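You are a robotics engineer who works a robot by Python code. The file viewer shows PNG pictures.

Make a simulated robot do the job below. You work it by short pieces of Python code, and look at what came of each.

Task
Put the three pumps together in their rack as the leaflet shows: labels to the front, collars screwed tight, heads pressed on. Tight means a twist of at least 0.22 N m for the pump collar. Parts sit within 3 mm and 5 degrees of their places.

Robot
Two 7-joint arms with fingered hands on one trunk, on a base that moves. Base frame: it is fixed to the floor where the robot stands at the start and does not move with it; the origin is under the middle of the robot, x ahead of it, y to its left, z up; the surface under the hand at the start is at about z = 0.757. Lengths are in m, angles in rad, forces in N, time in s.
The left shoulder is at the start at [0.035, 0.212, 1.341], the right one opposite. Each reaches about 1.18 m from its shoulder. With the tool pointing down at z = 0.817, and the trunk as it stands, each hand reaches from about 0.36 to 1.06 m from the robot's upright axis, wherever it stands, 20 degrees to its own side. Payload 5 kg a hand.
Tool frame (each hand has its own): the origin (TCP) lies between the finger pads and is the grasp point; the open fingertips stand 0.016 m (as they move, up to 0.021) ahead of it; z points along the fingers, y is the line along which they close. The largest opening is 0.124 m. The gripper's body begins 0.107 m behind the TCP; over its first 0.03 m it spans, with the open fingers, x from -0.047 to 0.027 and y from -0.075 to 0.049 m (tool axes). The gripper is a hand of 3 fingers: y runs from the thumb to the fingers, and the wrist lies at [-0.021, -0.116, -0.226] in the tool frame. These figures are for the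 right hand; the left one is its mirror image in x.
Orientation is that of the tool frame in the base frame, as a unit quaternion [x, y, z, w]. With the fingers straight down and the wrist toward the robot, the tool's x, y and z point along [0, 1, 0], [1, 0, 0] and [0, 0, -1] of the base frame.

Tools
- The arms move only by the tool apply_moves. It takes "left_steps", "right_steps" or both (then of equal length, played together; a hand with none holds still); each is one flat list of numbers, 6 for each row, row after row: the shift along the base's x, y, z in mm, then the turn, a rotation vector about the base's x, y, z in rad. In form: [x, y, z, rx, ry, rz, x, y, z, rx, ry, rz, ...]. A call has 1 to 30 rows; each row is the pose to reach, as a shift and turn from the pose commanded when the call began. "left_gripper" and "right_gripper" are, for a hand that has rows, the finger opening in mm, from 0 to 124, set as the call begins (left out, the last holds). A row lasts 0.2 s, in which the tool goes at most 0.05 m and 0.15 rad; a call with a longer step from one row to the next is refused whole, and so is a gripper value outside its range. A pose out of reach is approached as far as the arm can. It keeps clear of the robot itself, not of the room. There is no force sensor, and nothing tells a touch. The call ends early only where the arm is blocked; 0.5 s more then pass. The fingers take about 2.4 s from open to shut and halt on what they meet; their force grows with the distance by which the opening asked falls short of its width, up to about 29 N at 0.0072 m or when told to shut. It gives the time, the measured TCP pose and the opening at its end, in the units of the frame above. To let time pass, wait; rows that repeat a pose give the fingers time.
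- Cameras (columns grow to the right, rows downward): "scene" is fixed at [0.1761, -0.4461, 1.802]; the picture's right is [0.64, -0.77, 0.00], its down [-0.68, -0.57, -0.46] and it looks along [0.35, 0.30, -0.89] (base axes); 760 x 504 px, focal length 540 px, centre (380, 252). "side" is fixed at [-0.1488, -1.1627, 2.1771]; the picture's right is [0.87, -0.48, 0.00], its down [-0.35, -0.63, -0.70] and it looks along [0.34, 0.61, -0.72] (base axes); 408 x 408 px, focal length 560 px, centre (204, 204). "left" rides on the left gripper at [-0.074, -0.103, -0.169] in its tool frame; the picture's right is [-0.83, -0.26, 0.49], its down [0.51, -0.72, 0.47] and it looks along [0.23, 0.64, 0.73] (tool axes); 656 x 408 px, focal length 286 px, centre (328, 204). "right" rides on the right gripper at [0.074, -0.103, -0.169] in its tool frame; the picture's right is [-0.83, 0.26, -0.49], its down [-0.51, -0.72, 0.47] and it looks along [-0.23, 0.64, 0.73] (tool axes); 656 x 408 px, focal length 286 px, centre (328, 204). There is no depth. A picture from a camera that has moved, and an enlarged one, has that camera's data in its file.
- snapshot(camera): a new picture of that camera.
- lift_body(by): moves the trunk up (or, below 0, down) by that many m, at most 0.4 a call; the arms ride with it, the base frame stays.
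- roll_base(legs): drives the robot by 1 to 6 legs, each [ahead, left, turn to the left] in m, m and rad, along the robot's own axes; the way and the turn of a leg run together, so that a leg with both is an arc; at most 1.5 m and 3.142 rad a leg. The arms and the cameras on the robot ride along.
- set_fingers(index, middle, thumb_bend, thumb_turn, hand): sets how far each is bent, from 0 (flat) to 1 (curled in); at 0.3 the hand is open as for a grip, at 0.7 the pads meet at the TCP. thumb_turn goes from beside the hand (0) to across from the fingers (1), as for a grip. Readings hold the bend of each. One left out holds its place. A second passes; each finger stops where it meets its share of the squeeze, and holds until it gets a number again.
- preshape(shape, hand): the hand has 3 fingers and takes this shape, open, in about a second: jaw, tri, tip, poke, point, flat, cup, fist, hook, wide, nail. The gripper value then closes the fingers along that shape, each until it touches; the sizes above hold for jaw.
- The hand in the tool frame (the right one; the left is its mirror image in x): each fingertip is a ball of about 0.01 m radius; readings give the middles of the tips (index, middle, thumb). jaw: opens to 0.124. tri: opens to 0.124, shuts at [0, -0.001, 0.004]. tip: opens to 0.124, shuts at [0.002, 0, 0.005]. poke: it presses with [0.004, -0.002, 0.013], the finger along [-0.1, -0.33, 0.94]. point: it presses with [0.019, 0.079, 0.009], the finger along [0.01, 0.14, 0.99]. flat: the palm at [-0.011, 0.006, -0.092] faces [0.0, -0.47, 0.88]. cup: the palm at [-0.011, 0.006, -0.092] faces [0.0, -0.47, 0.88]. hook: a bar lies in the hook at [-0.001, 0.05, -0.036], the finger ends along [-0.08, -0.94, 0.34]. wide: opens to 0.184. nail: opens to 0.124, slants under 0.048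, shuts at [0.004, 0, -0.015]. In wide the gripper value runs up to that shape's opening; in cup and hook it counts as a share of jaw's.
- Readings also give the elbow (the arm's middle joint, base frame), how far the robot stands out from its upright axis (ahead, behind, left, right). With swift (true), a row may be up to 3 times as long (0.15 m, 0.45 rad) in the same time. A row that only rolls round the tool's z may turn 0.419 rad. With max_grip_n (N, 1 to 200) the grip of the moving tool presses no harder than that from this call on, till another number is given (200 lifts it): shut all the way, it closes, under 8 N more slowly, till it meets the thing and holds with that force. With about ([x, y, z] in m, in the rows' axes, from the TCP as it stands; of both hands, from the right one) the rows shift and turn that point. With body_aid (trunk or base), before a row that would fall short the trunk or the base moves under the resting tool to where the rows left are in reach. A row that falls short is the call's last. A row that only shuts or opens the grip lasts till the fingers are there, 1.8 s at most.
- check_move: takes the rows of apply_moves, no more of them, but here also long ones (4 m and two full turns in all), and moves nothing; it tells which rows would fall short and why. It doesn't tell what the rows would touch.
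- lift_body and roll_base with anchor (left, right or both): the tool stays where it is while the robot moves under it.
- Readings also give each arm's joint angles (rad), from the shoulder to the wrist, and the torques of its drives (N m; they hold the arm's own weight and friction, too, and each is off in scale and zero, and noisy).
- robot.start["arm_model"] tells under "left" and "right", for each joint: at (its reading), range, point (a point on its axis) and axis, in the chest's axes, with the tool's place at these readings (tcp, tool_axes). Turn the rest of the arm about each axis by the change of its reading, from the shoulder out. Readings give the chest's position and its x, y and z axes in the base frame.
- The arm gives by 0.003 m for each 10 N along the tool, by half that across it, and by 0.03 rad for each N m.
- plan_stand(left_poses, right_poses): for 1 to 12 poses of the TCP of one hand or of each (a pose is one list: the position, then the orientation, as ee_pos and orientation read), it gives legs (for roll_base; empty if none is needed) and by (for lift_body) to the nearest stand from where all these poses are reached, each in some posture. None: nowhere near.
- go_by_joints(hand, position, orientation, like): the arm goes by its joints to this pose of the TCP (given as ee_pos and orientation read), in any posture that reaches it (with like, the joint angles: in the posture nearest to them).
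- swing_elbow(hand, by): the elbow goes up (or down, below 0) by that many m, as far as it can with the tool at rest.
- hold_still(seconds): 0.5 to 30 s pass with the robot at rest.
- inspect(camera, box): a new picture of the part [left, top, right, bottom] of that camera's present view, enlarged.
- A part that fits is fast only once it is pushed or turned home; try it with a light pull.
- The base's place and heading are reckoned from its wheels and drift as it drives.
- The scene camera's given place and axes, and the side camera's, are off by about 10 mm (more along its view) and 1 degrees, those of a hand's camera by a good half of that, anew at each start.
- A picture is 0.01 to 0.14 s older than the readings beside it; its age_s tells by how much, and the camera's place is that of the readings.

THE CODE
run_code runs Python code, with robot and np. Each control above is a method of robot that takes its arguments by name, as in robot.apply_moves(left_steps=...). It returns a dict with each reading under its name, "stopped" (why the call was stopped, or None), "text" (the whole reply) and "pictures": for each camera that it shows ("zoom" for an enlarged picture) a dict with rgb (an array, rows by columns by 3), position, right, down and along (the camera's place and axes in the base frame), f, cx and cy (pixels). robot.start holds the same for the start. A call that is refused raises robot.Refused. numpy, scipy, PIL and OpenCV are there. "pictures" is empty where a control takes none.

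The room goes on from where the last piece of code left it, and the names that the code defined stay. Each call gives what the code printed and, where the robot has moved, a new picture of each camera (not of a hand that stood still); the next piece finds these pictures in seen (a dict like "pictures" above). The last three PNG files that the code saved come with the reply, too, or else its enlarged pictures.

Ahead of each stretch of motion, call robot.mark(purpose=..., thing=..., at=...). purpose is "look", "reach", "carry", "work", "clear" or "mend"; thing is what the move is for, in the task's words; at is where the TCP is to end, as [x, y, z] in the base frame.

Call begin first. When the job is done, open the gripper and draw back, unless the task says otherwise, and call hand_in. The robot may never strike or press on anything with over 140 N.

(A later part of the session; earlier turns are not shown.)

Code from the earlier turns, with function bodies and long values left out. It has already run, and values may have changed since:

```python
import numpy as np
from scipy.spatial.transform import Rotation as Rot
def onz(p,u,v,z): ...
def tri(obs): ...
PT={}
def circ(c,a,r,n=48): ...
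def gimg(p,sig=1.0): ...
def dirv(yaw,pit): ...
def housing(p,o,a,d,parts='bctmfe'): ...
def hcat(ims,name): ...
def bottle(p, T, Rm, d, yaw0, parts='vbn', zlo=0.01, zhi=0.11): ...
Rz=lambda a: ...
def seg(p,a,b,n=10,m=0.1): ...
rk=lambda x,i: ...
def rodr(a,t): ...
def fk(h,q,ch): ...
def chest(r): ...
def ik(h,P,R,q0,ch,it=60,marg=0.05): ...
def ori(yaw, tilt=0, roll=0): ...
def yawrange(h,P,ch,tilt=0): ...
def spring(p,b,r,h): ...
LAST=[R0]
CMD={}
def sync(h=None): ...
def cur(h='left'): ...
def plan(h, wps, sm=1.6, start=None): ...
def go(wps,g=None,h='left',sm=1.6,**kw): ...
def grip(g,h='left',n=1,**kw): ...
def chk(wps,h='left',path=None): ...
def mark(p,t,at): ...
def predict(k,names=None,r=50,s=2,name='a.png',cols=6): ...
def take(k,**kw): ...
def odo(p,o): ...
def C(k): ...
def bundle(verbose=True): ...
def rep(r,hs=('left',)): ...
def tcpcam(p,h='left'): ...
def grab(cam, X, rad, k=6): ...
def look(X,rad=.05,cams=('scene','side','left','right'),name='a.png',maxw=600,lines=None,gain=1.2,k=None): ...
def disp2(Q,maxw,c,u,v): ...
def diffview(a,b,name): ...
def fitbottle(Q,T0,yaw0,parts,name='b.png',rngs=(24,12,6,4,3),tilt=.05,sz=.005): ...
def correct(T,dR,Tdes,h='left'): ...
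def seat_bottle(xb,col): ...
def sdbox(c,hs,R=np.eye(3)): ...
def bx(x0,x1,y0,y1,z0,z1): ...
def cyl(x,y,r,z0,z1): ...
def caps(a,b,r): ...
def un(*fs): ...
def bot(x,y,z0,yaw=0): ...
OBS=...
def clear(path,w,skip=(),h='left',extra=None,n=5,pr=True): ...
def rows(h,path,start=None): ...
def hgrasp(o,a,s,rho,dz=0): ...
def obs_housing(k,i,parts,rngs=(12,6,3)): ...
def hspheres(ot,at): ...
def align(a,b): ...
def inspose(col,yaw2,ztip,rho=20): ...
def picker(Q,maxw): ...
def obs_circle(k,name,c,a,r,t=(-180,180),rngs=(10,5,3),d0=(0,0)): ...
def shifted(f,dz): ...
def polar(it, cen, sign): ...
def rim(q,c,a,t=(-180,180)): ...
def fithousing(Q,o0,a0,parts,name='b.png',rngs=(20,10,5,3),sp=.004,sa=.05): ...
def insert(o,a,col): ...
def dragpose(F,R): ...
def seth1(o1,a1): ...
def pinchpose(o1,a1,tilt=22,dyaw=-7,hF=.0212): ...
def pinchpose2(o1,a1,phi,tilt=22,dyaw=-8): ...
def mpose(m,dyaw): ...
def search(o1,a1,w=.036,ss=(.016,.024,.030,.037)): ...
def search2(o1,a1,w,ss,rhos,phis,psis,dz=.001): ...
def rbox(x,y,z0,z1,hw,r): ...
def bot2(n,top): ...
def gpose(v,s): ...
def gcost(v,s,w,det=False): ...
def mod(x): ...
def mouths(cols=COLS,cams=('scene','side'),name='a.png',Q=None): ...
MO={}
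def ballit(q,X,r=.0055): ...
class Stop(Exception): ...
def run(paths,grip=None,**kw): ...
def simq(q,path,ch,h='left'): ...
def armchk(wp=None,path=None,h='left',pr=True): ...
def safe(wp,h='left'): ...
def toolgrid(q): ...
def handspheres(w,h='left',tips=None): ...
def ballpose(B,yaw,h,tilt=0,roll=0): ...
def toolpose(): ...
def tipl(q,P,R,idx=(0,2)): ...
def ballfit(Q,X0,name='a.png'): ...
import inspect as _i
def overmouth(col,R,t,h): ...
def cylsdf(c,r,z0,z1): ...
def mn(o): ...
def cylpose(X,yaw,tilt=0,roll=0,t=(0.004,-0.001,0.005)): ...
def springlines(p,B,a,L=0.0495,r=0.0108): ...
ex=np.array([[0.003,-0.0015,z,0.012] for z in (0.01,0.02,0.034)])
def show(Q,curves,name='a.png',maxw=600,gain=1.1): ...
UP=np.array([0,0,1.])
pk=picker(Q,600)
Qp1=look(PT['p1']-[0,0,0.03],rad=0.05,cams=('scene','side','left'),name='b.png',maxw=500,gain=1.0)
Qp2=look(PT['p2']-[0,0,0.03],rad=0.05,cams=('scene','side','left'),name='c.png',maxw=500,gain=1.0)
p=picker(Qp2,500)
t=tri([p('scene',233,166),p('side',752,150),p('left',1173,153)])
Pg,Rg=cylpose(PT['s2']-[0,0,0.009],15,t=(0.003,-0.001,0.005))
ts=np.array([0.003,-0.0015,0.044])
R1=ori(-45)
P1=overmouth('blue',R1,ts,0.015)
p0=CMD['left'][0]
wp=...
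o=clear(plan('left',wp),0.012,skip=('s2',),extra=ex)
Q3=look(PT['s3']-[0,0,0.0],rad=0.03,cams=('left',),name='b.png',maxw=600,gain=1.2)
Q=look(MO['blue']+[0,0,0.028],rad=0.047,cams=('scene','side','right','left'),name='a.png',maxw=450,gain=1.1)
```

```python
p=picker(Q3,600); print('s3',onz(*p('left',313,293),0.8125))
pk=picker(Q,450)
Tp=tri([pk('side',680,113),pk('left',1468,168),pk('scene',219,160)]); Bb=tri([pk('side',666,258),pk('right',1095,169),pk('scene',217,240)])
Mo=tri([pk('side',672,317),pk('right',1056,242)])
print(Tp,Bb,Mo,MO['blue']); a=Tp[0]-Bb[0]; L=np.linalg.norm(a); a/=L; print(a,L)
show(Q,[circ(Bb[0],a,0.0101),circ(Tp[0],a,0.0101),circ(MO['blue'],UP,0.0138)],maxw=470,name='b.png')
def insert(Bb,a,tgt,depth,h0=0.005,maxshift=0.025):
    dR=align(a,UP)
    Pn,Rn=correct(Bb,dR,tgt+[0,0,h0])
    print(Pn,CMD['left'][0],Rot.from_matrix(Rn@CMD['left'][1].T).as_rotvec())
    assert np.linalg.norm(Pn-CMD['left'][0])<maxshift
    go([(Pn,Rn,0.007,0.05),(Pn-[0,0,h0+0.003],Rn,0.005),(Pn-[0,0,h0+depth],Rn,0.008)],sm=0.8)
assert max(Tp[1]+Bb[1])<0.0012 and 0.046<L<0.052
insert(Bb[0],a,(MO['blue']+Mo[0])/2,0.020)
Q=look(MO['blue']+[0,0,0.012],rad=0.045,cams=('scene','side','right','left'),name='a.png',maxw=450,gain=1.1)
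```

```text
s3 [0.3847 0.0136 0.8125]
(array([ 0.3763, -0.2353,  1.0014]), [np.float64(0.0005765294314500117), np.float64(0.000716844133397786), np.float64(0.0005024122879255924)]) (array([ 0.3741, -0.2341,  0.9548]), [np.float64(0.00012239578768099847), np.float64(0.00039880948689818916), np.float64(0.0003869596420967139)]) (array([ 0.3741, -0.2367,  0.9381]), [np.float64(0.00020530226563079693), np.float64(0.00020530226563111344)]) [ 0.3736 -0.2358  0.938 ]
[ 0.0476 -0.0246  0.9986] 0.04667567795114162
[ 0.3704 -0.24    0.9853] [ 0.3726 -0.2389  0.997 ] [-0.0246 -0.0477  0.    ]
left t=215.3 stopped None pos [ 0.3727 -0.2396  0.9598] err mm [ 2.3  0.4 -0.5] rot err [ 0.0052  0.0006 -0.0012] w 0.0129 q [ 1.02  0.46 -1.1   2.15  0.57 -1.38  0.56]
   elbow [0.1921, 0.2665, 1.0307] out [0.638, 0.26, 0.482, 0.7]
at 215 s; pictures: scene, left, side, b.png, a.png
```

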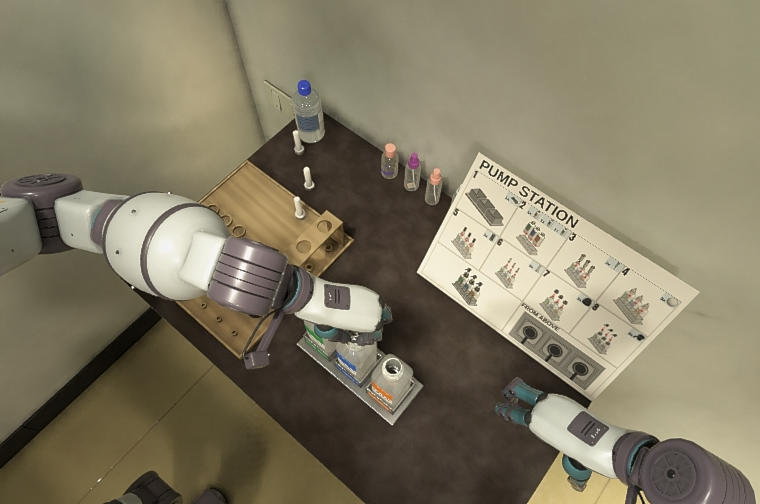

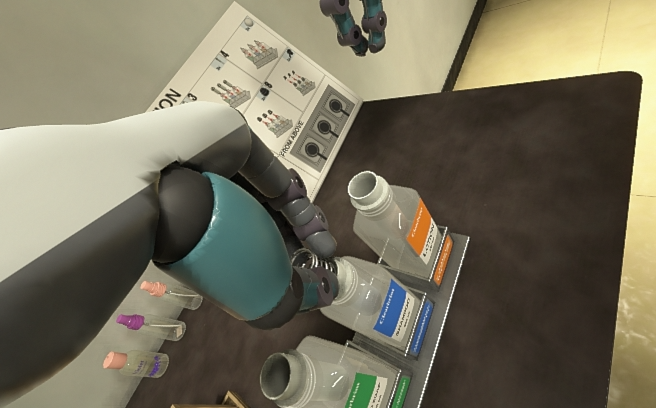

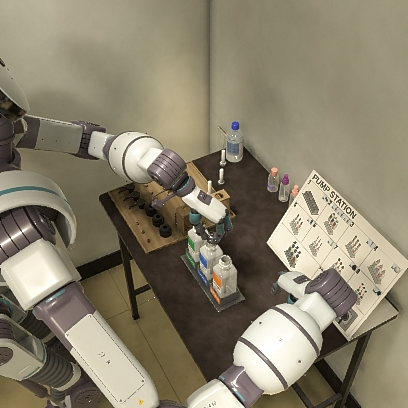

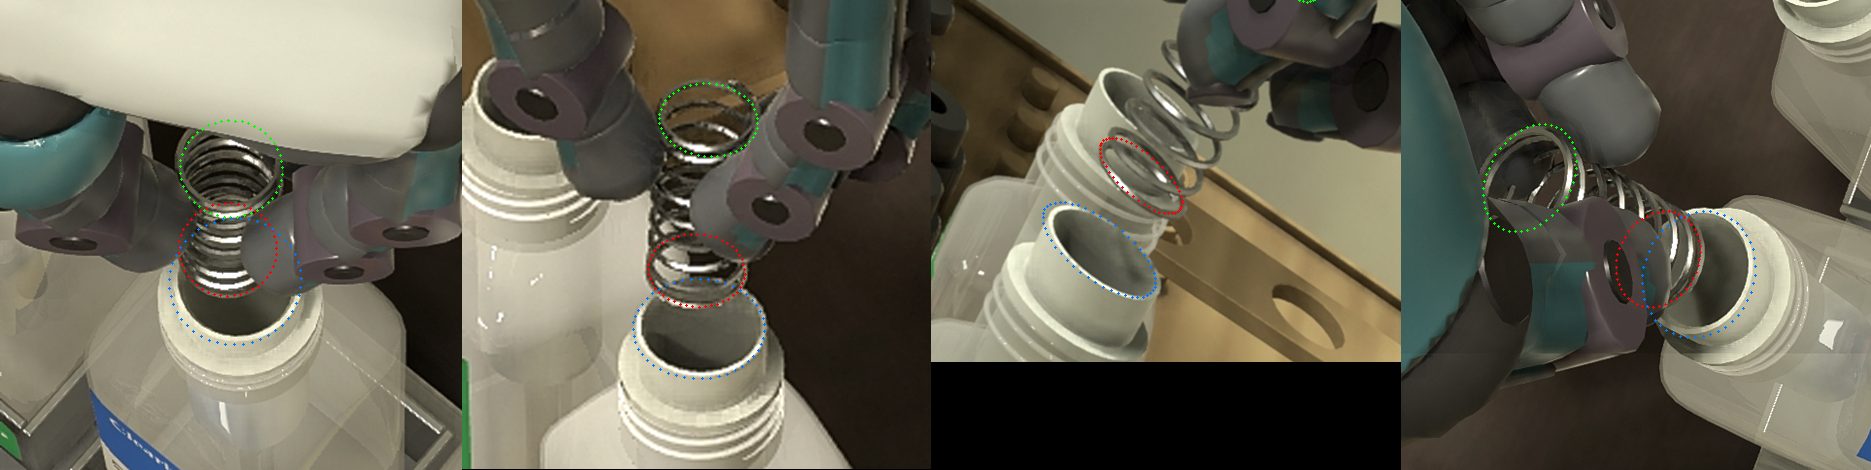

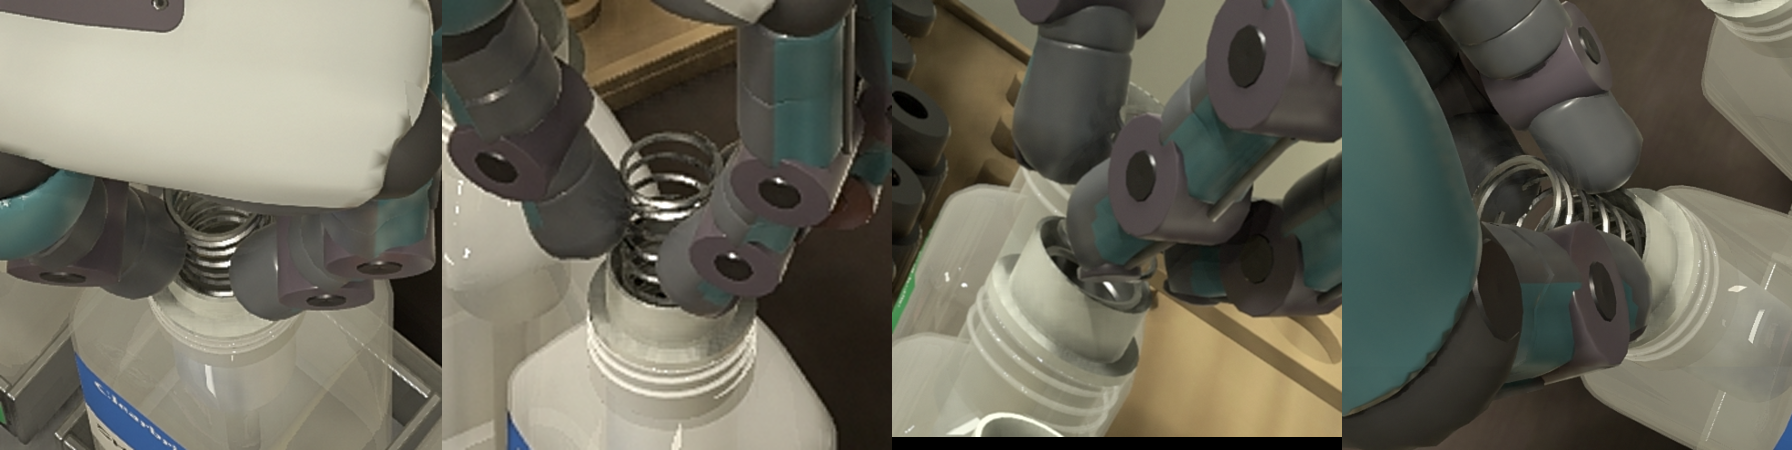

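```python
mark('clear','spring',CMD['left'][0]+[0,0,0.03])
grip(36)
PT['s3']=np.array([0.385,0.0137,0.813]); OBS['s3']=cylsdf(PT['s3'],0.0105,0.764,0.8135)
res=[]
for yaw in range(-10,21,3):
  for roll in range(-35,1,5):
    for dx in (0.002,0.003):
        P,R=cylpose(PT['s3']-[0,0,0.008],yaw,0,roll,t=(dx,-0.001,0.005))
        m=[clear([(P,R),(P+[0,0.003,0.02],R),(P+[0,0.008,0.04],R)],w,skip=('s3',),pr=False) for w in (0.013,0.034)]
        res.append((yaw,roll,dx,m))
res.sort(key=lambda t:-mn(t[3]))
for t in res[:20]:
    print(t[:3],'%.1f'%(1e3*mn(t[3])),[(b,round(float(1e3*a),1),int(c[1])) for a,b,c in t[3][0][:2]],[(b,round(float(1e3*a),1),int(c[1])) for a,b,c in t[3][1][:3]])
p0=CMD['left'][0]
Pg,Rg=cylpose(PT['s3']-[0,0,0.008],0,0,-22,t=(0.002,-0.001,0.005))
wp=[(p0+[0,0,0.03],None,0.025),(np.array([0.38,-0.10,0.985]),ori(-25,0,-8),0.045),(Pg+[0,0.02,0.11],Rg,0.04),(Pg+[0,0.01,0.055],Rg,0.03),(Pg+[0,0.004,0.028],Rg,0.015)]
armchk(wp); clear(plan('left',wp),0.036);
```

```text
left t=216.7 stopped None pos [ 0.3726 -0.2397  0.9601] err mm [ 2.2  0.3 -0.2] rot err [ 0.0052  0.0006 -0.0012] w 0.0356 q [ 1.02  0.46 -1.1   2.15  0.57 -1.38  0.56]
   elbow [0.1921, 0.2665, 1.0307] out [0.637, 0.26, 0.482, 0.7]
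(-1, -35, 0.002) 5.6 [('stand', 5.6, 26), ('c3', 17.3, 26)] [('stand', 5.6, 0), ('c3', 9.2, 26), ('c2', 19.1, 28)]
(-1, -30, 0.002) 5.4 [('stand', 5.4, 26), ('c3', 17.2, 26)] [('stand', 5.5, 0), ('c3', 9.1, 26), ('c2', 20.1, 28)]
(-1, -25, 0.002) 5.1 [('stand', 5.2, 1), ('c3', 17.1, 26)] [('stand', 5.1, 1), ('c3', 9.0, 26), ('c2', 21.2, 28)]
(2, -35, 0.002) 4.9 [('stand', 4.9, 26), ('c3', 17.1, 26)] [('stand', 7.0, 0), ('c3', 8.7, 26), ('c2', 19.9, 28)]
(2, -30, 0.002) 4.7 [('stand', 4.7, 26), ('c3', 17.0, 26)] [('stand', 6.8, 0), ('c3', 8.6, 26), ('c2', 21.0, 28)]
(-1, -35, 0.003) 4.6 [('stand', 4.8, 0), ('c3', 17.3, 26)] [('stand', 4.6, 0), ('c3', 9.2, 26), ('c2', 19.9, 28)]
(-1, -30, 0.003) 4.5 [('stand', 4.7, 0), ('c3', 17.1, 26)] [('stand', 4.5, 0), ('c3', 9.1, 26), ('c2', 21.0, 28)]
(2, -25, 0.002) 4.5 [('stand', 4.5, 26), ('c3', 16.9, 26)] [('stand', 6.6, 1), ('c3', 8.5, 26), ('c2', 22.1, 28)]
(-4, -35, 0.002) 4.3 [('stand', 4.9, 0), ('c3', 17.6, 26)] [('stand', 4.3, 0), ('c3', 9.8, 26), ('c2', 18.3, 28)]
(2, -20, 0.002) 4.3 [('stand', 4.3, 26), ('c3', 16.8, 26)] [('stand', 6.1, 1), ('c3', 8.4, 26), ('c2', 22.9, 27)]
(-1, -20, 0.002) 4.2 [('stand', 4.4, 5), ('c3', 17.0, 26)] [('stand', 4.2, 5), ('c3', 8.9, 26), ('c2', 21.8, 27)]
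(2, -35, 0.003) 4.1 [('stand', 4.1, 26), ('c3', 17.1, 26)] [('stand', 6.0, 0), ('c3', 8.8, 26), ('c2', 20.8, 28)]
(-4, -30, 0.002) 4.1 [('stand', 4.7, 1), ('c3', 17.5, 26)] [('stand', 4.1, 1), ('c3', 9.7, 26), ('c2', 19.3, 28)]
(5, -35, 0.002) 4.1 [('stand', 4.1, 26), ('c3', 16.9, 26)] [('c3', 8.3, 26), ('stand', 8.3, 0), ('c2', 20.9, 28)]
(-1, -25, 0.003) 4.1 [('stand', 4.2, 1), ('c3', 17.0, 26)] [('stand', 4.1, 1), ('c3', 8.9, 26), ('c2', 22.0, 28)]
(5, -30, 0.002) 3.9 [('stand', 3.9, 26), ('c3', 16.8, 26)] [('stand', 8.2, 0), ('c3', 8.2, 26), ('c2', 22.0, 28)]
(2, -30, 0.003) 3.9 [('stand', 3.9, 26), ('c3', 17.0, 26)] [('stand', 5.8, 0), ('c3', 8.6, 26), ('c2', 21.9, 28)]
(5, -25, 0.002) 3.7 [('stand', 3.7, 26), ('c3', 16.7, 26)] [('c3', 8.1, 26), ('stand', 8.1, 0), ('c2', 23.2, 28)]
(2, -25, 0.003) 3.6 [('stand', 3.6, 26), ('c3', 16.8, 26)] [('stand', 5.7, 1), ('c3', 8.5, 26), ('c2', 23.0, 28)]
(-4, -25, 0.002) 3.6 [('stand', 4.2, 1), ('c3', 17.4, 26)] [('stand', 3.6, 1), ('c3', 9.6, 26), ('c2', 20.3, 27)]
arm: ok True elbow ymax 0.465 end [-0.03  0.45  1.04] forearm [('green', 164), ('h_green', 167)] q [ 0.47  0.91 -0.7   2.16  0.47 -0.96  1.11]
clear: stand 4mm(row11,s0), blue 16mm(row0,s26), s3 17mm(row13,s26), h_blue 19mm(row0,s26), orange 32mm(row0,s0)
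at 217 s; pictures: scene, left, side
```

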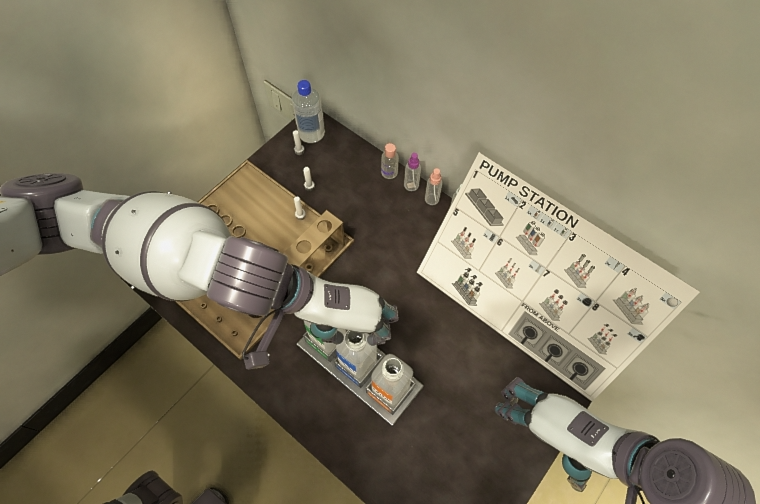

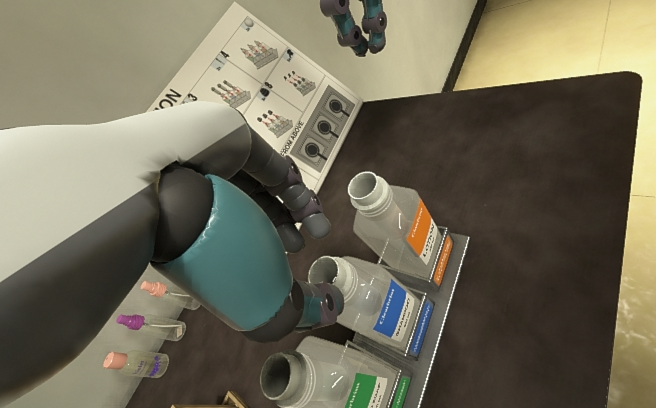

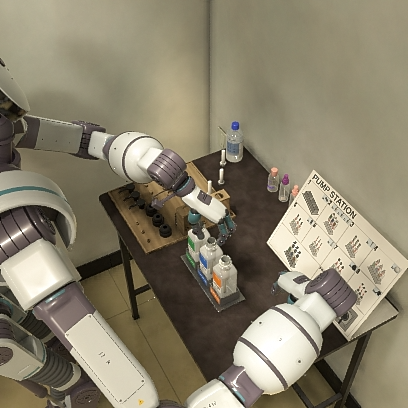

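```python
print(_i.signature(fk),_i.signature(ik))
r=LAST[0]; q=np.array(r['left_joint angles']); ch=chest(r)
out=fk('left',q,ch) if list(_i.signature(fk).parameters)[0] in('h','hand') else fk(q,ch)
print([np.shape(o) for o in out]); print(out)
import dis; dis.dis(simq)
```

```text
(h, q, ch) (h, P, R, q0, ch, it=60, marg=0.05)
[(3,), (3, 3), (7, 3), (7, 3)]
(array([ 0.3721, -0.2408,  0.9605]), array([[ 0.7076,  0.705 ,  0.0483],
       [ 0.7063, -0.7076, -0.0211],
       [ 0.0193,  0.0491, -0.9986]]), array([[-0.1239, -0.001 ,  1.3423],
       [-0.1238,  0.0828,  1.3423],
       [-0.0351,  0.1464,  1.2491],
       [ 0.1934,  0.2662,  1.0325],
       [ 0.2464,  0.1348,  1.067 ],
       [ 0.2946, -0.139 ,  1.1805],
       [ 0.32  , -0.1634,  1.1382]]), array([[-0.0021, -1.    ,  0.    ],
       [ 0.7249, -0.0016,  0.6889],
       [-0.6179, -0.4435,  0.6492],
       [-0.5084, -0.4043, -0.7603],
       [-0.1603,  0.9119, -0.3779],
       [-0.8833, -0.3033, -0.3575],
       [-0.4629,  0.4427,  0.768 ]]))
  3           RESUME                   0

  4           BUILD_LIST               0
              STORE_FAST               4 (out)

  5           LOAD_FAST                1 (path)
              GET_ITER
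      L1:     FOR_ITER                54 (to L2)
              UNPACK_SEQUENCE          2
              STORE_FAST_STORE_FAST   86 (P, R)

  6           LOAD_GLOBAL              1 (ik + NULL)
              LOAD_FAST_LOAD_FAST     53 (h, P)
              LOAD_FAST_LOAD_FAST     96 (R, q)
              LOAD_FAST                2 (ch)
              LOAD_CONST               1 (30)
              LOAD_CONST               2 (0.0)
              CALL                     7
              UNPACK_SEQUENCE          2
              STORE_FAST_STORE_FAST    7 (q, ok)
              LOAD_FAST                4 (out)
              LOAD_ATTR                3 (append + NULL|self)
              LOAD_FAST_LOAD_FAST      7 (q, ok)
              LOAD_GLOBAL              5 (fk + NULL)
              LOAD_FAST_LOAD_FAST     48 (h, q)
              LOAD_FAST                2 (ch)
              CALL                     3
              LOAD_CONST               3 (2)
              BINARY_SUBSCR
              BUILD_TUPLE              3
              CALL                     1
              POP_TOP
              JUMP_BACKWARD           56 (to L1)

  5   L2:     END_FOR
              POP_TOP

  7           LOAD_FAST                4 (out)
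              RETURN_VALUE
at 217 s; pictures: none, as the robot has not moved
```

```python
def jac(h,q,ch):
    P,R,pts,ax=fk(h,q,ch)
    return np.vstack([np.cross(ax,P-pts).T,ax.T]),P,R,pts
def swingsim(q,dz,h='left',ch=None):
    J,P0,R0,pts=jac(h,q,ch); z0=pts[3][2]; q=q.copy()
    for it in range(400):
        J,P,R,pts=jac(h,q,ch)
        if (pts[3][2]-z0-dz)*np.sign(dz)>=0: break
        n=np.linalg.svd(J)[2][-1]
        e=fk(h,q+0.005*n,ch)[2][3][2]-pts[3][2]
        if abs(e)<2e-5: break
        q=q+0.005*n*np.sign(e*dz)
        J,P,R,_=jac(h,q,ch)
        q=q+np.linalg.pinv(J)@np.r_[P0-P,Rot.from_matrix(R0@R.T).as_rotvec()]
    return q,fk(h,q,ch)[2][3]
def armsim(q,wp,h='left',start=None):
    path=plan(h,wp,start=start); o=simq(q,path,ch,h)
    E=np.array([x[2][3] for x in o]); Qs=np.array([x[0] for x in o])
    print('  ok',all(x[1] for x in o),'elbow ymax %.3f zmin %.3f'%(E[:,1].max(),E[:,2].min()),'end',E[-1].round(2),'q',Qs[-1].round(2))
    return o
for dz in (-0.04,-0.06,-0.08):
    q2,e=swingsim(q,dz,ch=ch); print(dz,q2.round(2),e)
    armsim(q2,wp)
    armsim(q2,[(np.array([0.38,-0.1,0.99]),ori(-20)),(np.array([0.33,0.107,0.88]),ori(0)),(np.array([0.33,0.107,0.78]),ori(0))])
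    armsim(q2,[(np.array([0.38,-0.1,0.99]),ori(-20)),(np.array([0.31,0.236,0.88]),ori(0)),(np.array([0.31,0.236,0.79]),ori(0))])
    armsim(q2,[(np.array([0.38,-0.1,0.99]),ori(-50)),(np.array([0.31,0.236,0.88]),ori(-90)),(np.array([0.31,0.236,0.79]),ori(-90))])
```

```text
-0.04 [ 0.91  0.4  -0.98  2.15  0.52 -1.45  0.45] [0.1641 0.2404 0.9923]
  ok True elbow ymax 0.419 zmin 0.986 end [-0.07  0.4   0.99] q [ 0.32  0.76 -0.48  2.16  0.49 -1.05  0.91]
  ok True elbow ymax 0.468 zmin 0.992 end [-0.09  0.45  1.04] q [ 0.29  0.93 -0.64  2.21  0.18 -1.16  0.99]
  ok True elbow ymax 0.545 zmin 0.992 end [-0.13  0.52  1.16] q [ 0.05  1.21 -0.42  2.19  0.32 -0.88  1.02]
  ok True elbow ymax 0.537 zmin 0.995 end [-0.05  0.52  1.16] q [ 0.51  1.21 -0.7   1.82  1.77 -1.03 -1.36]
-0.06 [ 0.85  0.36 -0.91  2.15  0.5  -1.49  0.38] [0.1473 0.2233 0.9722]
  ok True elbow ymax 0.385 zmin 0.956 end [-0.09  0.37  0.96] q [ 0.26  0.66 -0.37  2.16  0.49 -1.1   0.79]
  ok True elbow ymax 0.444 zmin 0.972 end [-0.11  0.43  1.01] q [ 0.2   0.84 -0.52  2.21  0.18 -1.18  0.88]
  ok True elbow ymax 0.522 zmin 0.972 end [-0.17  0.5   1.1 ] q [-0.07  1.06 -0.23  2.19  0.36 -0.94  0.83]
  ok True elbow ymax 0.530 zmin 0.975 end [-0.06  0.51  1.14] q [ 0.41  1.15 -0.54  1.82  1.71 -1.1  -1.34]
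-0.08 [ 0.79  0.31 -0.84  2.15  0.46 -1.52  0.31] [0.1286 0.2026 0.9522]
  ok True elbow ymax 0.343 zmin 0.928 end [-0.11  0.32  0.93] q [ 0.22  0.55 -0.27  2.16  0.49 -1.16  0.66]
  ok True elbow ymax 0.411 zmin 0.951 end [-0.14  0.4   0.98] q [ 0.13  0.74 -0.4   2.21  0.18 -1.21  0.75]
  ok True elbow ymax 0.478 zmin 0.951 end [-0.2   0.45  1.05] q [-0.11  0.89 -0.08  2.19  0.4  -1.01  0.62]
  ok True elbow ymax 0.516 zmin 0.954 end [-0.08  0.5   1.1 ] q [ 0.31  1.07 -0.38  1.82  1.63 -1.2  -1.33]
at 217 s; pictures: none, as the robot has not moved
```

```python
Pg,Rg=cylpose(PT['s3']-[0,0,0.008],0,0,-24,t=(0.002,-0.001,0.005))
mark('reach','spring',Pg)
r=robot.swing_elbow(hand='left',by=-0.07); LAST[0]=r
print(r['stopped'],r['left_ee_pos'],r['left_elbow'],r['left_joint angles'],CMD['left'][0])
p0=CMD['left'][0]
wp=[(p0+[0,0,0.03],None,0.025),(np.array([0.38,-0.10,0.985]),ori(-25,0,-8),0.045),(Pg+[0,0.025,0.11],Rg,0.04),(Pg+[0,0.016,0.06],Rg,0.03),(Pg+[0,0.008,0.028],Rg,0.015)]
safe(wp); o=clear(plan('left',wp),0.036); assert o[0][0]>0.006
go(wp)
Q=look(PT['s3']+[0,0,0.005],rad=0.05,cams=('scene','side','left'),name='a.png',maxw=600,gain=1.1)
Q2=look(MO['blue']+[0,0,-0.01],rad=0.035,cams=('scene',),name='b.png',maxw=400,gain=1.5)
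```

```text
None [0.3706, -0.2401, 0.9607] [0.1483, 0.2239, 0.975] [0.852, 0.361, -0.913, 2.154, 0.501, -1.484, 0.387] [ 0.3704 -0.24    0.9603]
arm: ok True elbow ymax 0.392 end [-0.1   0.37  0.96] forearm [('hd1', 144), ('hd2', 146)] q [ 0.25  0.67 -0.35  2.15  0.54 -1.06  0.78]
clear: stand 8mm(row11,s0), blue 17mm(row0,s26), s3 18mm(row13,s26), h_blue 19mm(row0,s26), orange 32mm(row0,s0)
left t=220.9 stopped None pos [0.3877 0.0213 0.8374] err mm [ 1.7 -0.6 -1. ] rot err [ 0.003   0.0028 -0.0006] w 0.0357 q [ 0.25  0.65 -0.34  2.15  0.53 -1.08  0.76]
   elbow [-0.0964, 0.3653, 0.9566] out [0.638, 0.26, 0.586, 0.7]
at 221 s; pictures: scene, left, side, a.png, b.png
```

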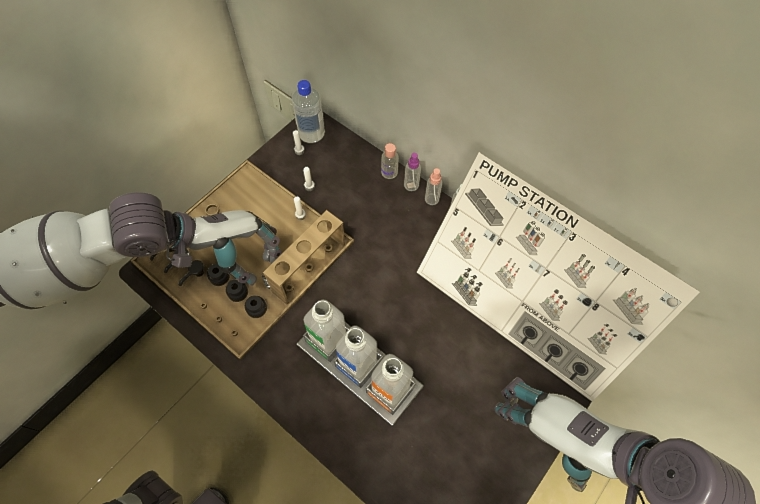

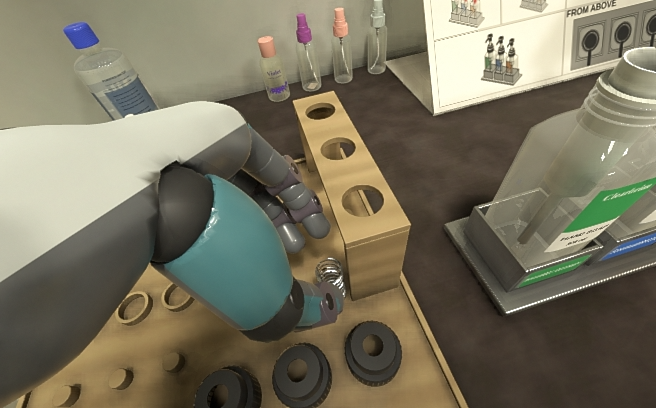

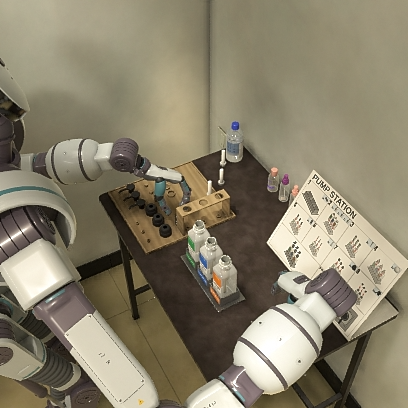

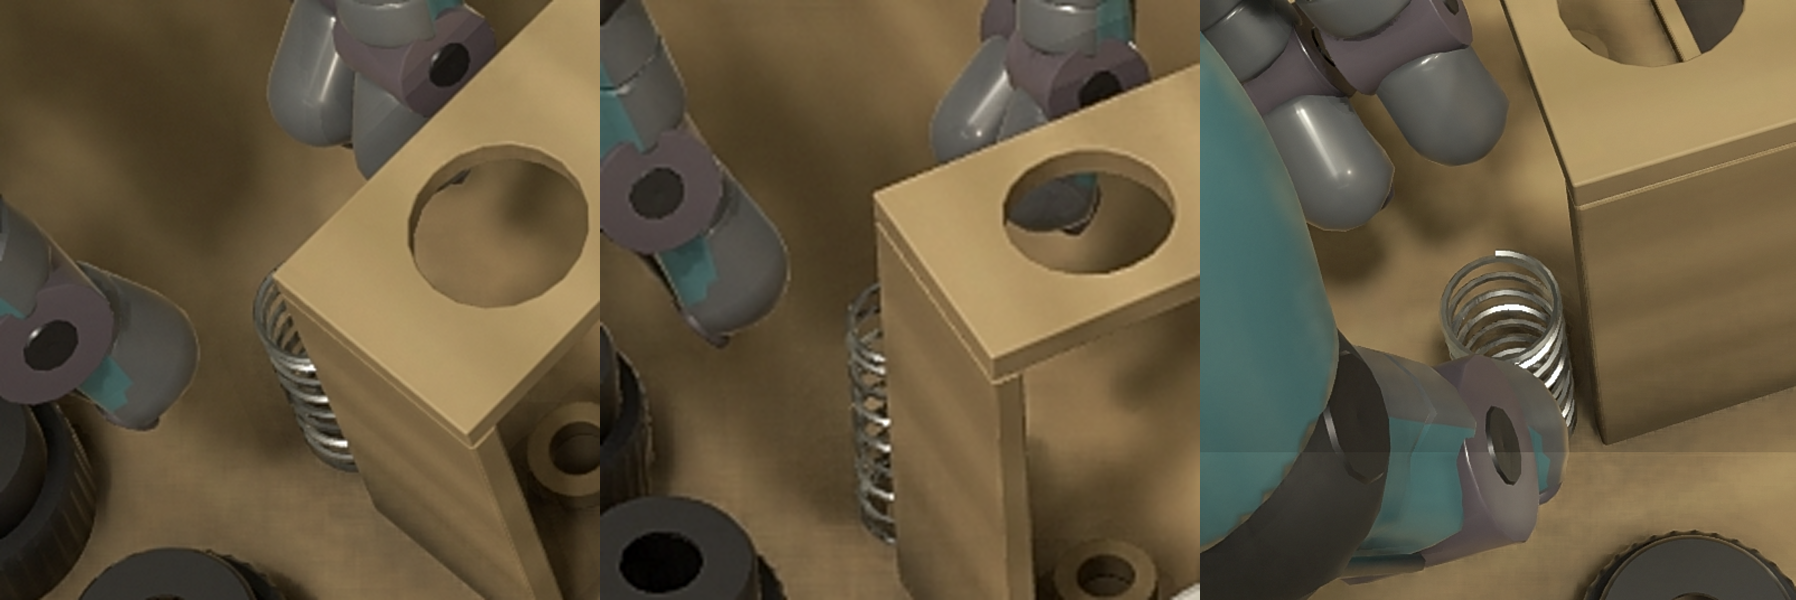

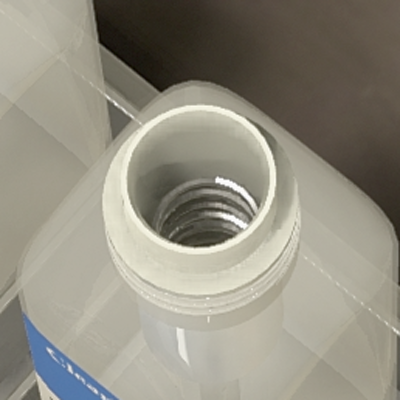

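```python
pk=picker(Q,600); X=onz(*pk('left',1503,311),0.8125); print(X)
Pt,Rt=toolpose(); print(Pt-CMD['left'][0])
Pg,Rg=cylpose(np.r_[(X[:2]+PT['s3'][:2])/2,0.802],0,0,-24,t=(0.002,-0.001,0.005))
o=clear([(Pg,Rg)],0.036,skip=('s3',)); o=clear([(Pg,Rg)],0.013,skip=('s3',))
go([(Pg+[0,0.002,0.01],Rg,0.01),(Pg,Rg,0.008)])
grip(0,max_grip_n=8)
print(LAST[0]['left_fingertips'])
assert LAST[0]['left_gripper_width']>0.007
mark('carry','spring (to green bottle housing)',MO['green']+[0,0,0.02])
go([(Pg+[0,0.010,0.018],Rg,0.009)])
Q=look(PT['s3']+[0,0.01,-0.005],rad=0.05,cams=('scene','side','left'),name='a.png',maxw=600,gain=1.1)
```

```text
[0.3855 0.0131 0.8125]
[ 0.0004 -0.     -0.0009]
clear: c3 6mm(row0,s26), stand 10mm(row0,s8), c2 20mm(row0,s28), tray 22mm(row0,s13), table 30mm(row0,s13)
clear: stand 5mm(row0,s26), c3 16mm(row0,s27), tray 22mm(row0,s13), c2 25mm(row0,s29), table 30mm(row0,s13)
left t=222.5 stopped None pos [0.387  0.0132 0.808 ] err mm [ 0.8 -0.4  0.6] rot err [ 0.0027  0.0025 -0.002 ] w 0.0357 q [ 0.23  0.63 -0.37  2.1   0.5  -1.03  0.75]
   elbow [-0.1038, 0.3508, 0.9447] out [0.637, 0.26, 0.575, 0.7]
left t=224.0 stopped None pos [0.387  0.0133 0.8081] err mm [ 0.8 -0.3  0.7] rot err [ 0.0027  0.0025 -0.002 ] w 0.0118 q [ 0.23  0.63 -0.37  2.1   0.5  -1.03  0.75]
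   elbow [-0.1038, 0.3508, 0.9447] out [0.637, 0.26, 0.575, 0.7]
[[-0.0081, 0.0136, 0.0048], [0.0163, 0.0111, 0.0057], [-0.0005, -0.0218, 0.0043]]
left t=225.3 stopped None pos [0.388  0.0245 0.8247] err mm [ 1.8  0.9 -0.7] rot err [ 0.0027  0.0025 -0.002 ] w 0.0105 q [ 0.24  0.65 -0.34  2.13  0.53 -1.05  0.75]
   elbow [-0.1042, 0.3662, 0.9531] out [0.637, 0.26, 0.586, 0.7]
at 225 s; pictures: scene, left, side, a.png
```

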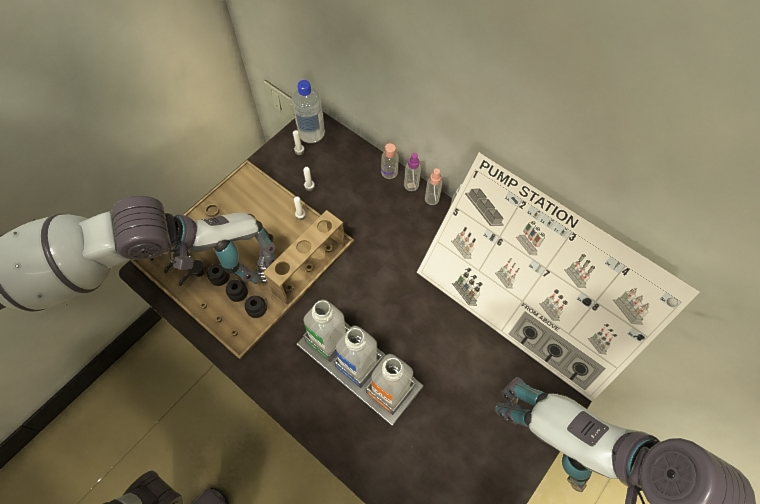

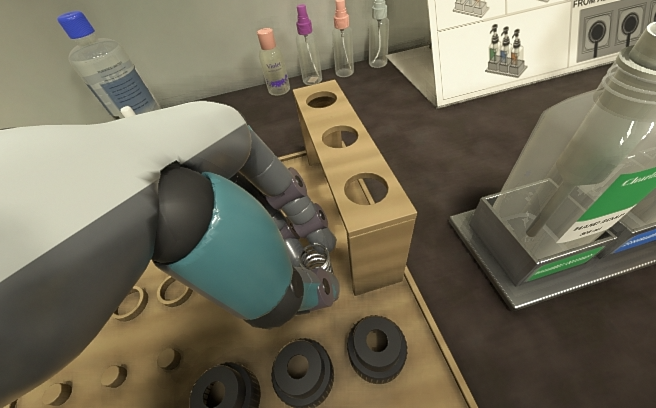

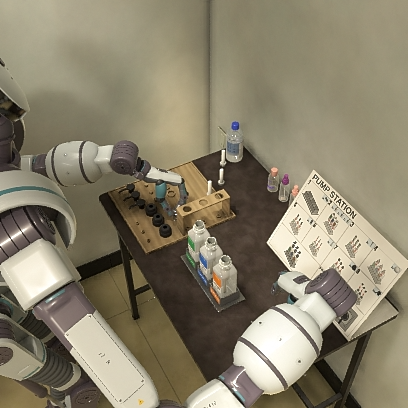

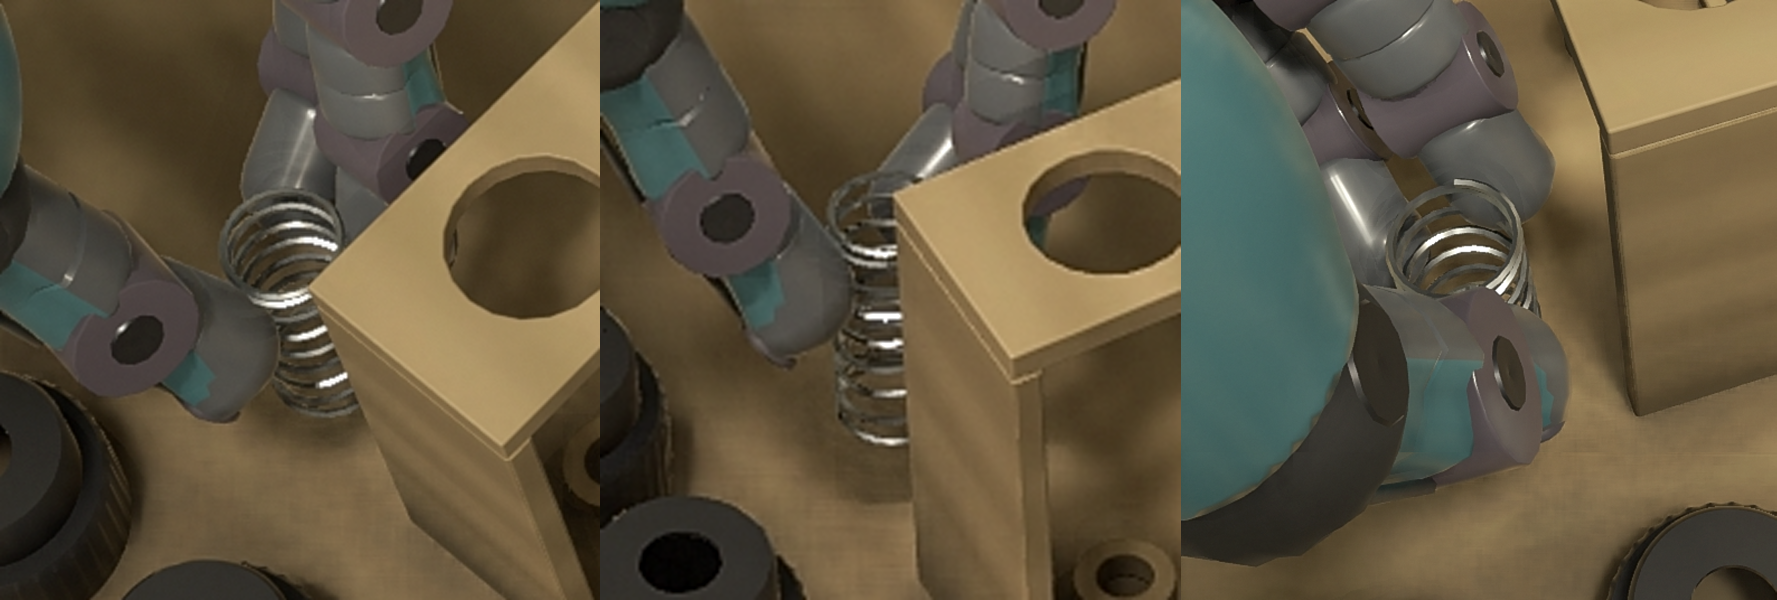

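```python
ts=Rg.T@(np.r_[PT['s3'][:2],0.764]-Pg); ax_t=Rg.T@UP; print(ts,ax_t)
R1=Rz(-25)@Rg if np.allclose(Rz(-25)@ori(0),ori(-25)) else Rot.from_euler('z',-25,degrees=True).as_matrix()@Rg
P1=overmouth('green',R1,ts,0.015)
p0=CMD['left'][0]
wp=[(p0+[0,0.008,0.04],None,0.025),(np.array([0.385,0.035,0.94]),None,0.04),(np.array([0.38,-0.06,1.015]),Rot.from_euler('z',-15,degrees=True).as_matrix()@Rg,0.04),(P1+[0.0,0.02,0.02],R1,0.035),(P1,R1,0.02)]
safe(wp)
ex2=np.array([np.r_[ts+ax_t*s,0.0105] for s in (0.0105,0.025,0.04)])
o=clear(plan('left',wp),0.012,skip=('s3',),extra=ex2); assert o[0][0]>0.006
mark('carry','spring (to green bottle housing)',P1-[0,0,0.032])
go(wp); del OBS['s3']
Q=look(MO['green']+[0,0,0.028],rad=0.047,cams=('scene','side','right','left'),name='a.png',maxw=450,gain=1.1)
```

```text
[ 0.0177 -0.0012  0.0396] [-0.4067  0.     -0.9135]
arm: ok True elbow ymax 0.388 end [0.09 0.29 0.96] forearm [('hd2', 148), ('hd1', 150)] q [ 0.7   0.49 -0.6   2.22  0.77 -1.42  0.67]
clear: stand 11mm(row1,s0), green 14mm(row11,s59), h_green 15mm(row11,s59), tray 25mm(row0,s59), c2 31mm(row0,s59)
left t=228.2 stopped None pos [ 0.3775 -0.1593  0.9967] err mm [ 0.6 -0.4  0.1] rot err [ 0.0026  0.0054 -0.0023] w 0.0101 q [ 0.71  0.49 -0.6   2.21  0.77 -1.42  0.68]
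   elbow [0.0881, 0.2896, 0.9651] out [0.638, 0.26, 0.509, 0.7]
at 228 s; pictures: scene, left, side, a.png
```

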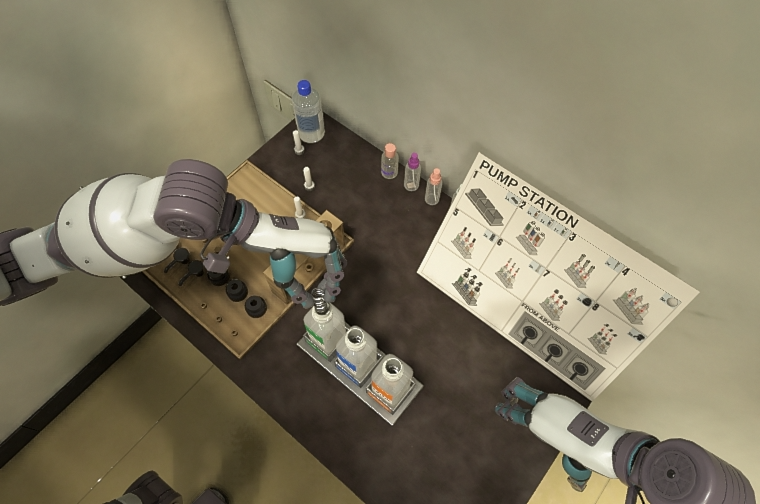

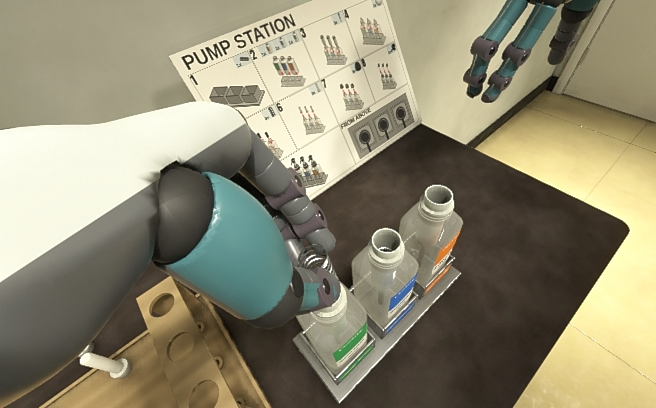

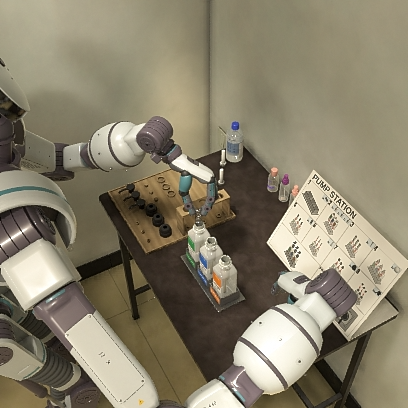

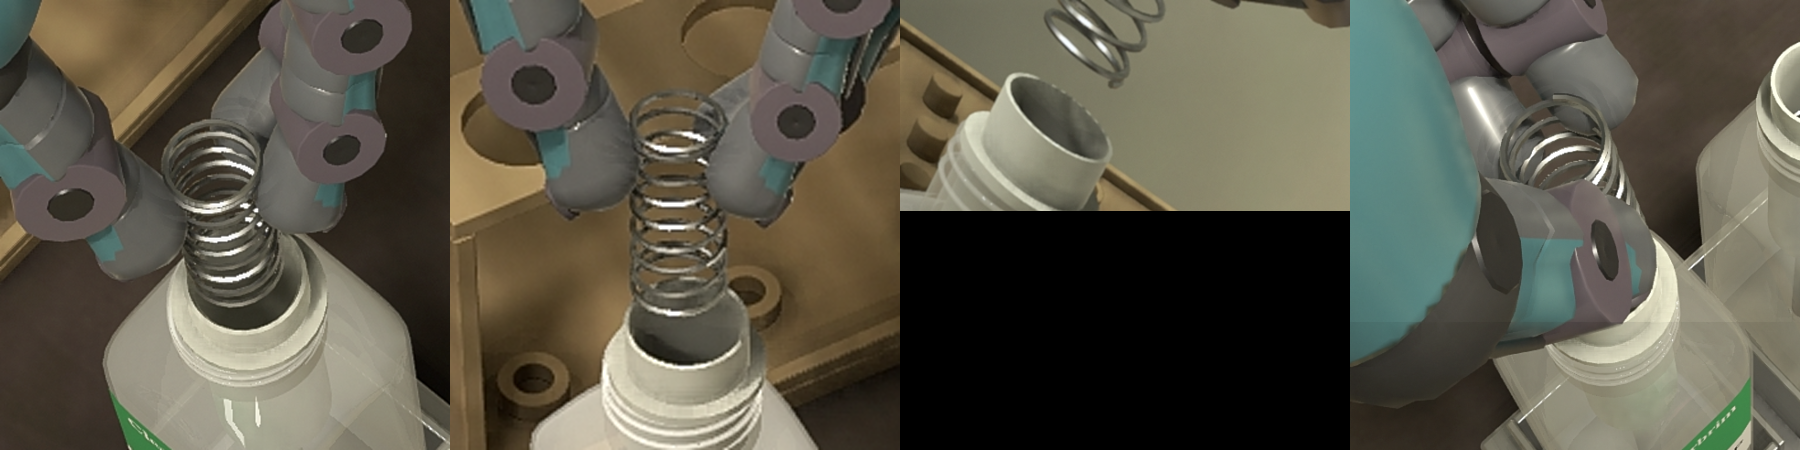

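```python
pk=picker(Q,450)
Tp=tri([pk('side',677,126),pk('left',1556,148),pk('scene',213,165)]); Bb=tri([pk('side',678,281),pk('right',1087,46),pk('scene',233,263)])
Mo=tri([pk('side',686,327),pk('right',1058,118),pk('scene',246,278)])
print(Tp,Bb,Mo,MO['green']); a=Tp[0]-Bb[0]; L=np.linalg.norm(a); a/=L; print(a,L)
show(Q,[circ(Bb[0],a,0.0101),circ(Tp[0],a,0.0101),circ(MO['green'],UP,0.0138)],maxw=470,name='b.png')
```

```text
(array([ 0.3758, -0.1588,  0.9995]), [np.float64(0.0001562733930023225), np.float64(0.0003232001116333808), np.float64(0.0004422635372118726)]) (array([ 0.3738, -0.1611,  0.9537]), [np.float64(0.0002154117409578749), np.float64(0.0005346365156042486), np.float64(0.0005272789175347657)]) (array([ 0.3759, -0.1607,  0.9379]), [np.float64(0.0003966291098360936), np.float64(0.00022644032405260979), np.float64(0.00018105124478537448)]) [ 0.3758 -0.1583  0.9383]
[0.0431 0.052  0.9977] 0.04590556162101971
at 228 s; pictures: b.png
```

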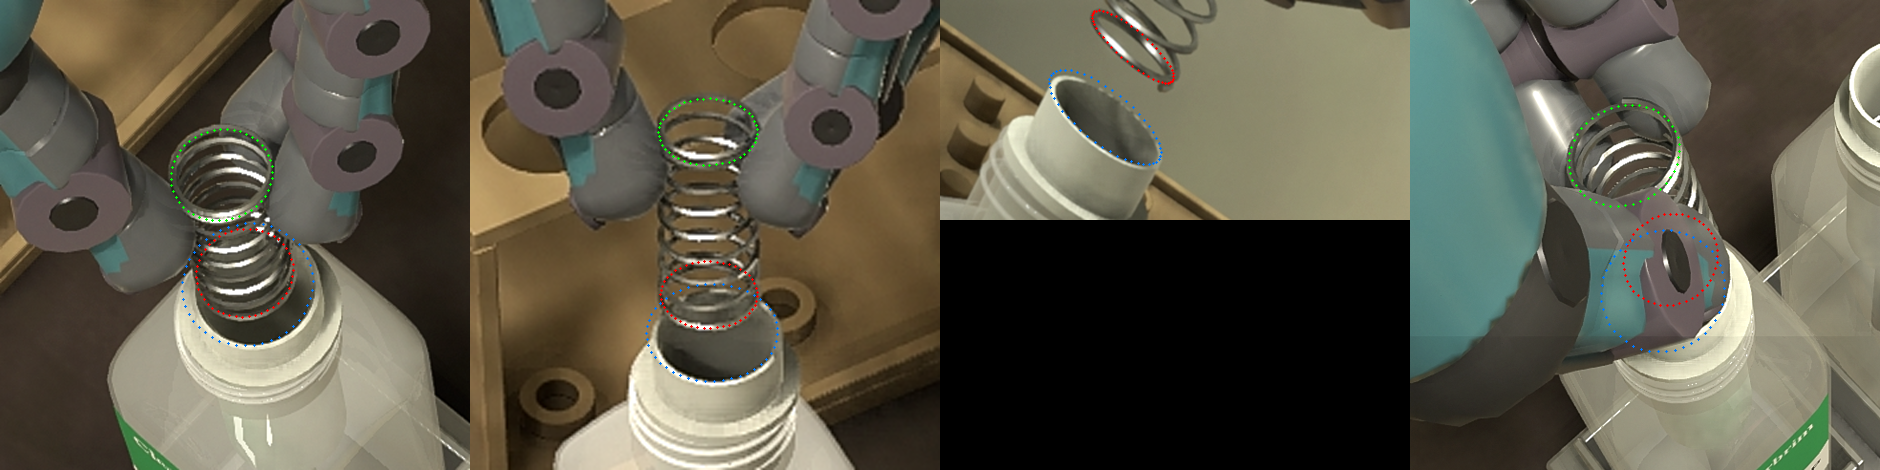

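```python
MO['green']=np.array([0.3759,-0.1603,0.938])
insert(Bb[0],a,MO['green'],0.015)
Q=look(MO['green']+[0,0,0.012],rad=0.045,cams=('scene','side','right','left'),name='a.png',maxw=450,gain=1.1)
```

```text
[ 0.3771 -0.1603  0.9861] [ 0.3769 -0.1589  0.9966] [ 0.0521 -0.0432 -0.    ]
left t=229.7 stopped None pos [ 0.3766 -0.1604  0.966 ] err mm [-0.5 -0.1 -0.1] rot err [ 0.0007  0.0006 -0.0017] w 0.0112 q [ 0.68  0.5  -0.65  2.2   0.68 -1.39  0.65]
   elbow [0.0793, 0.2932, 0.9579] out [0.637, 0.26, 0.511, 0.7]
at 230 s; pictures: scene, left, side, a.png
```

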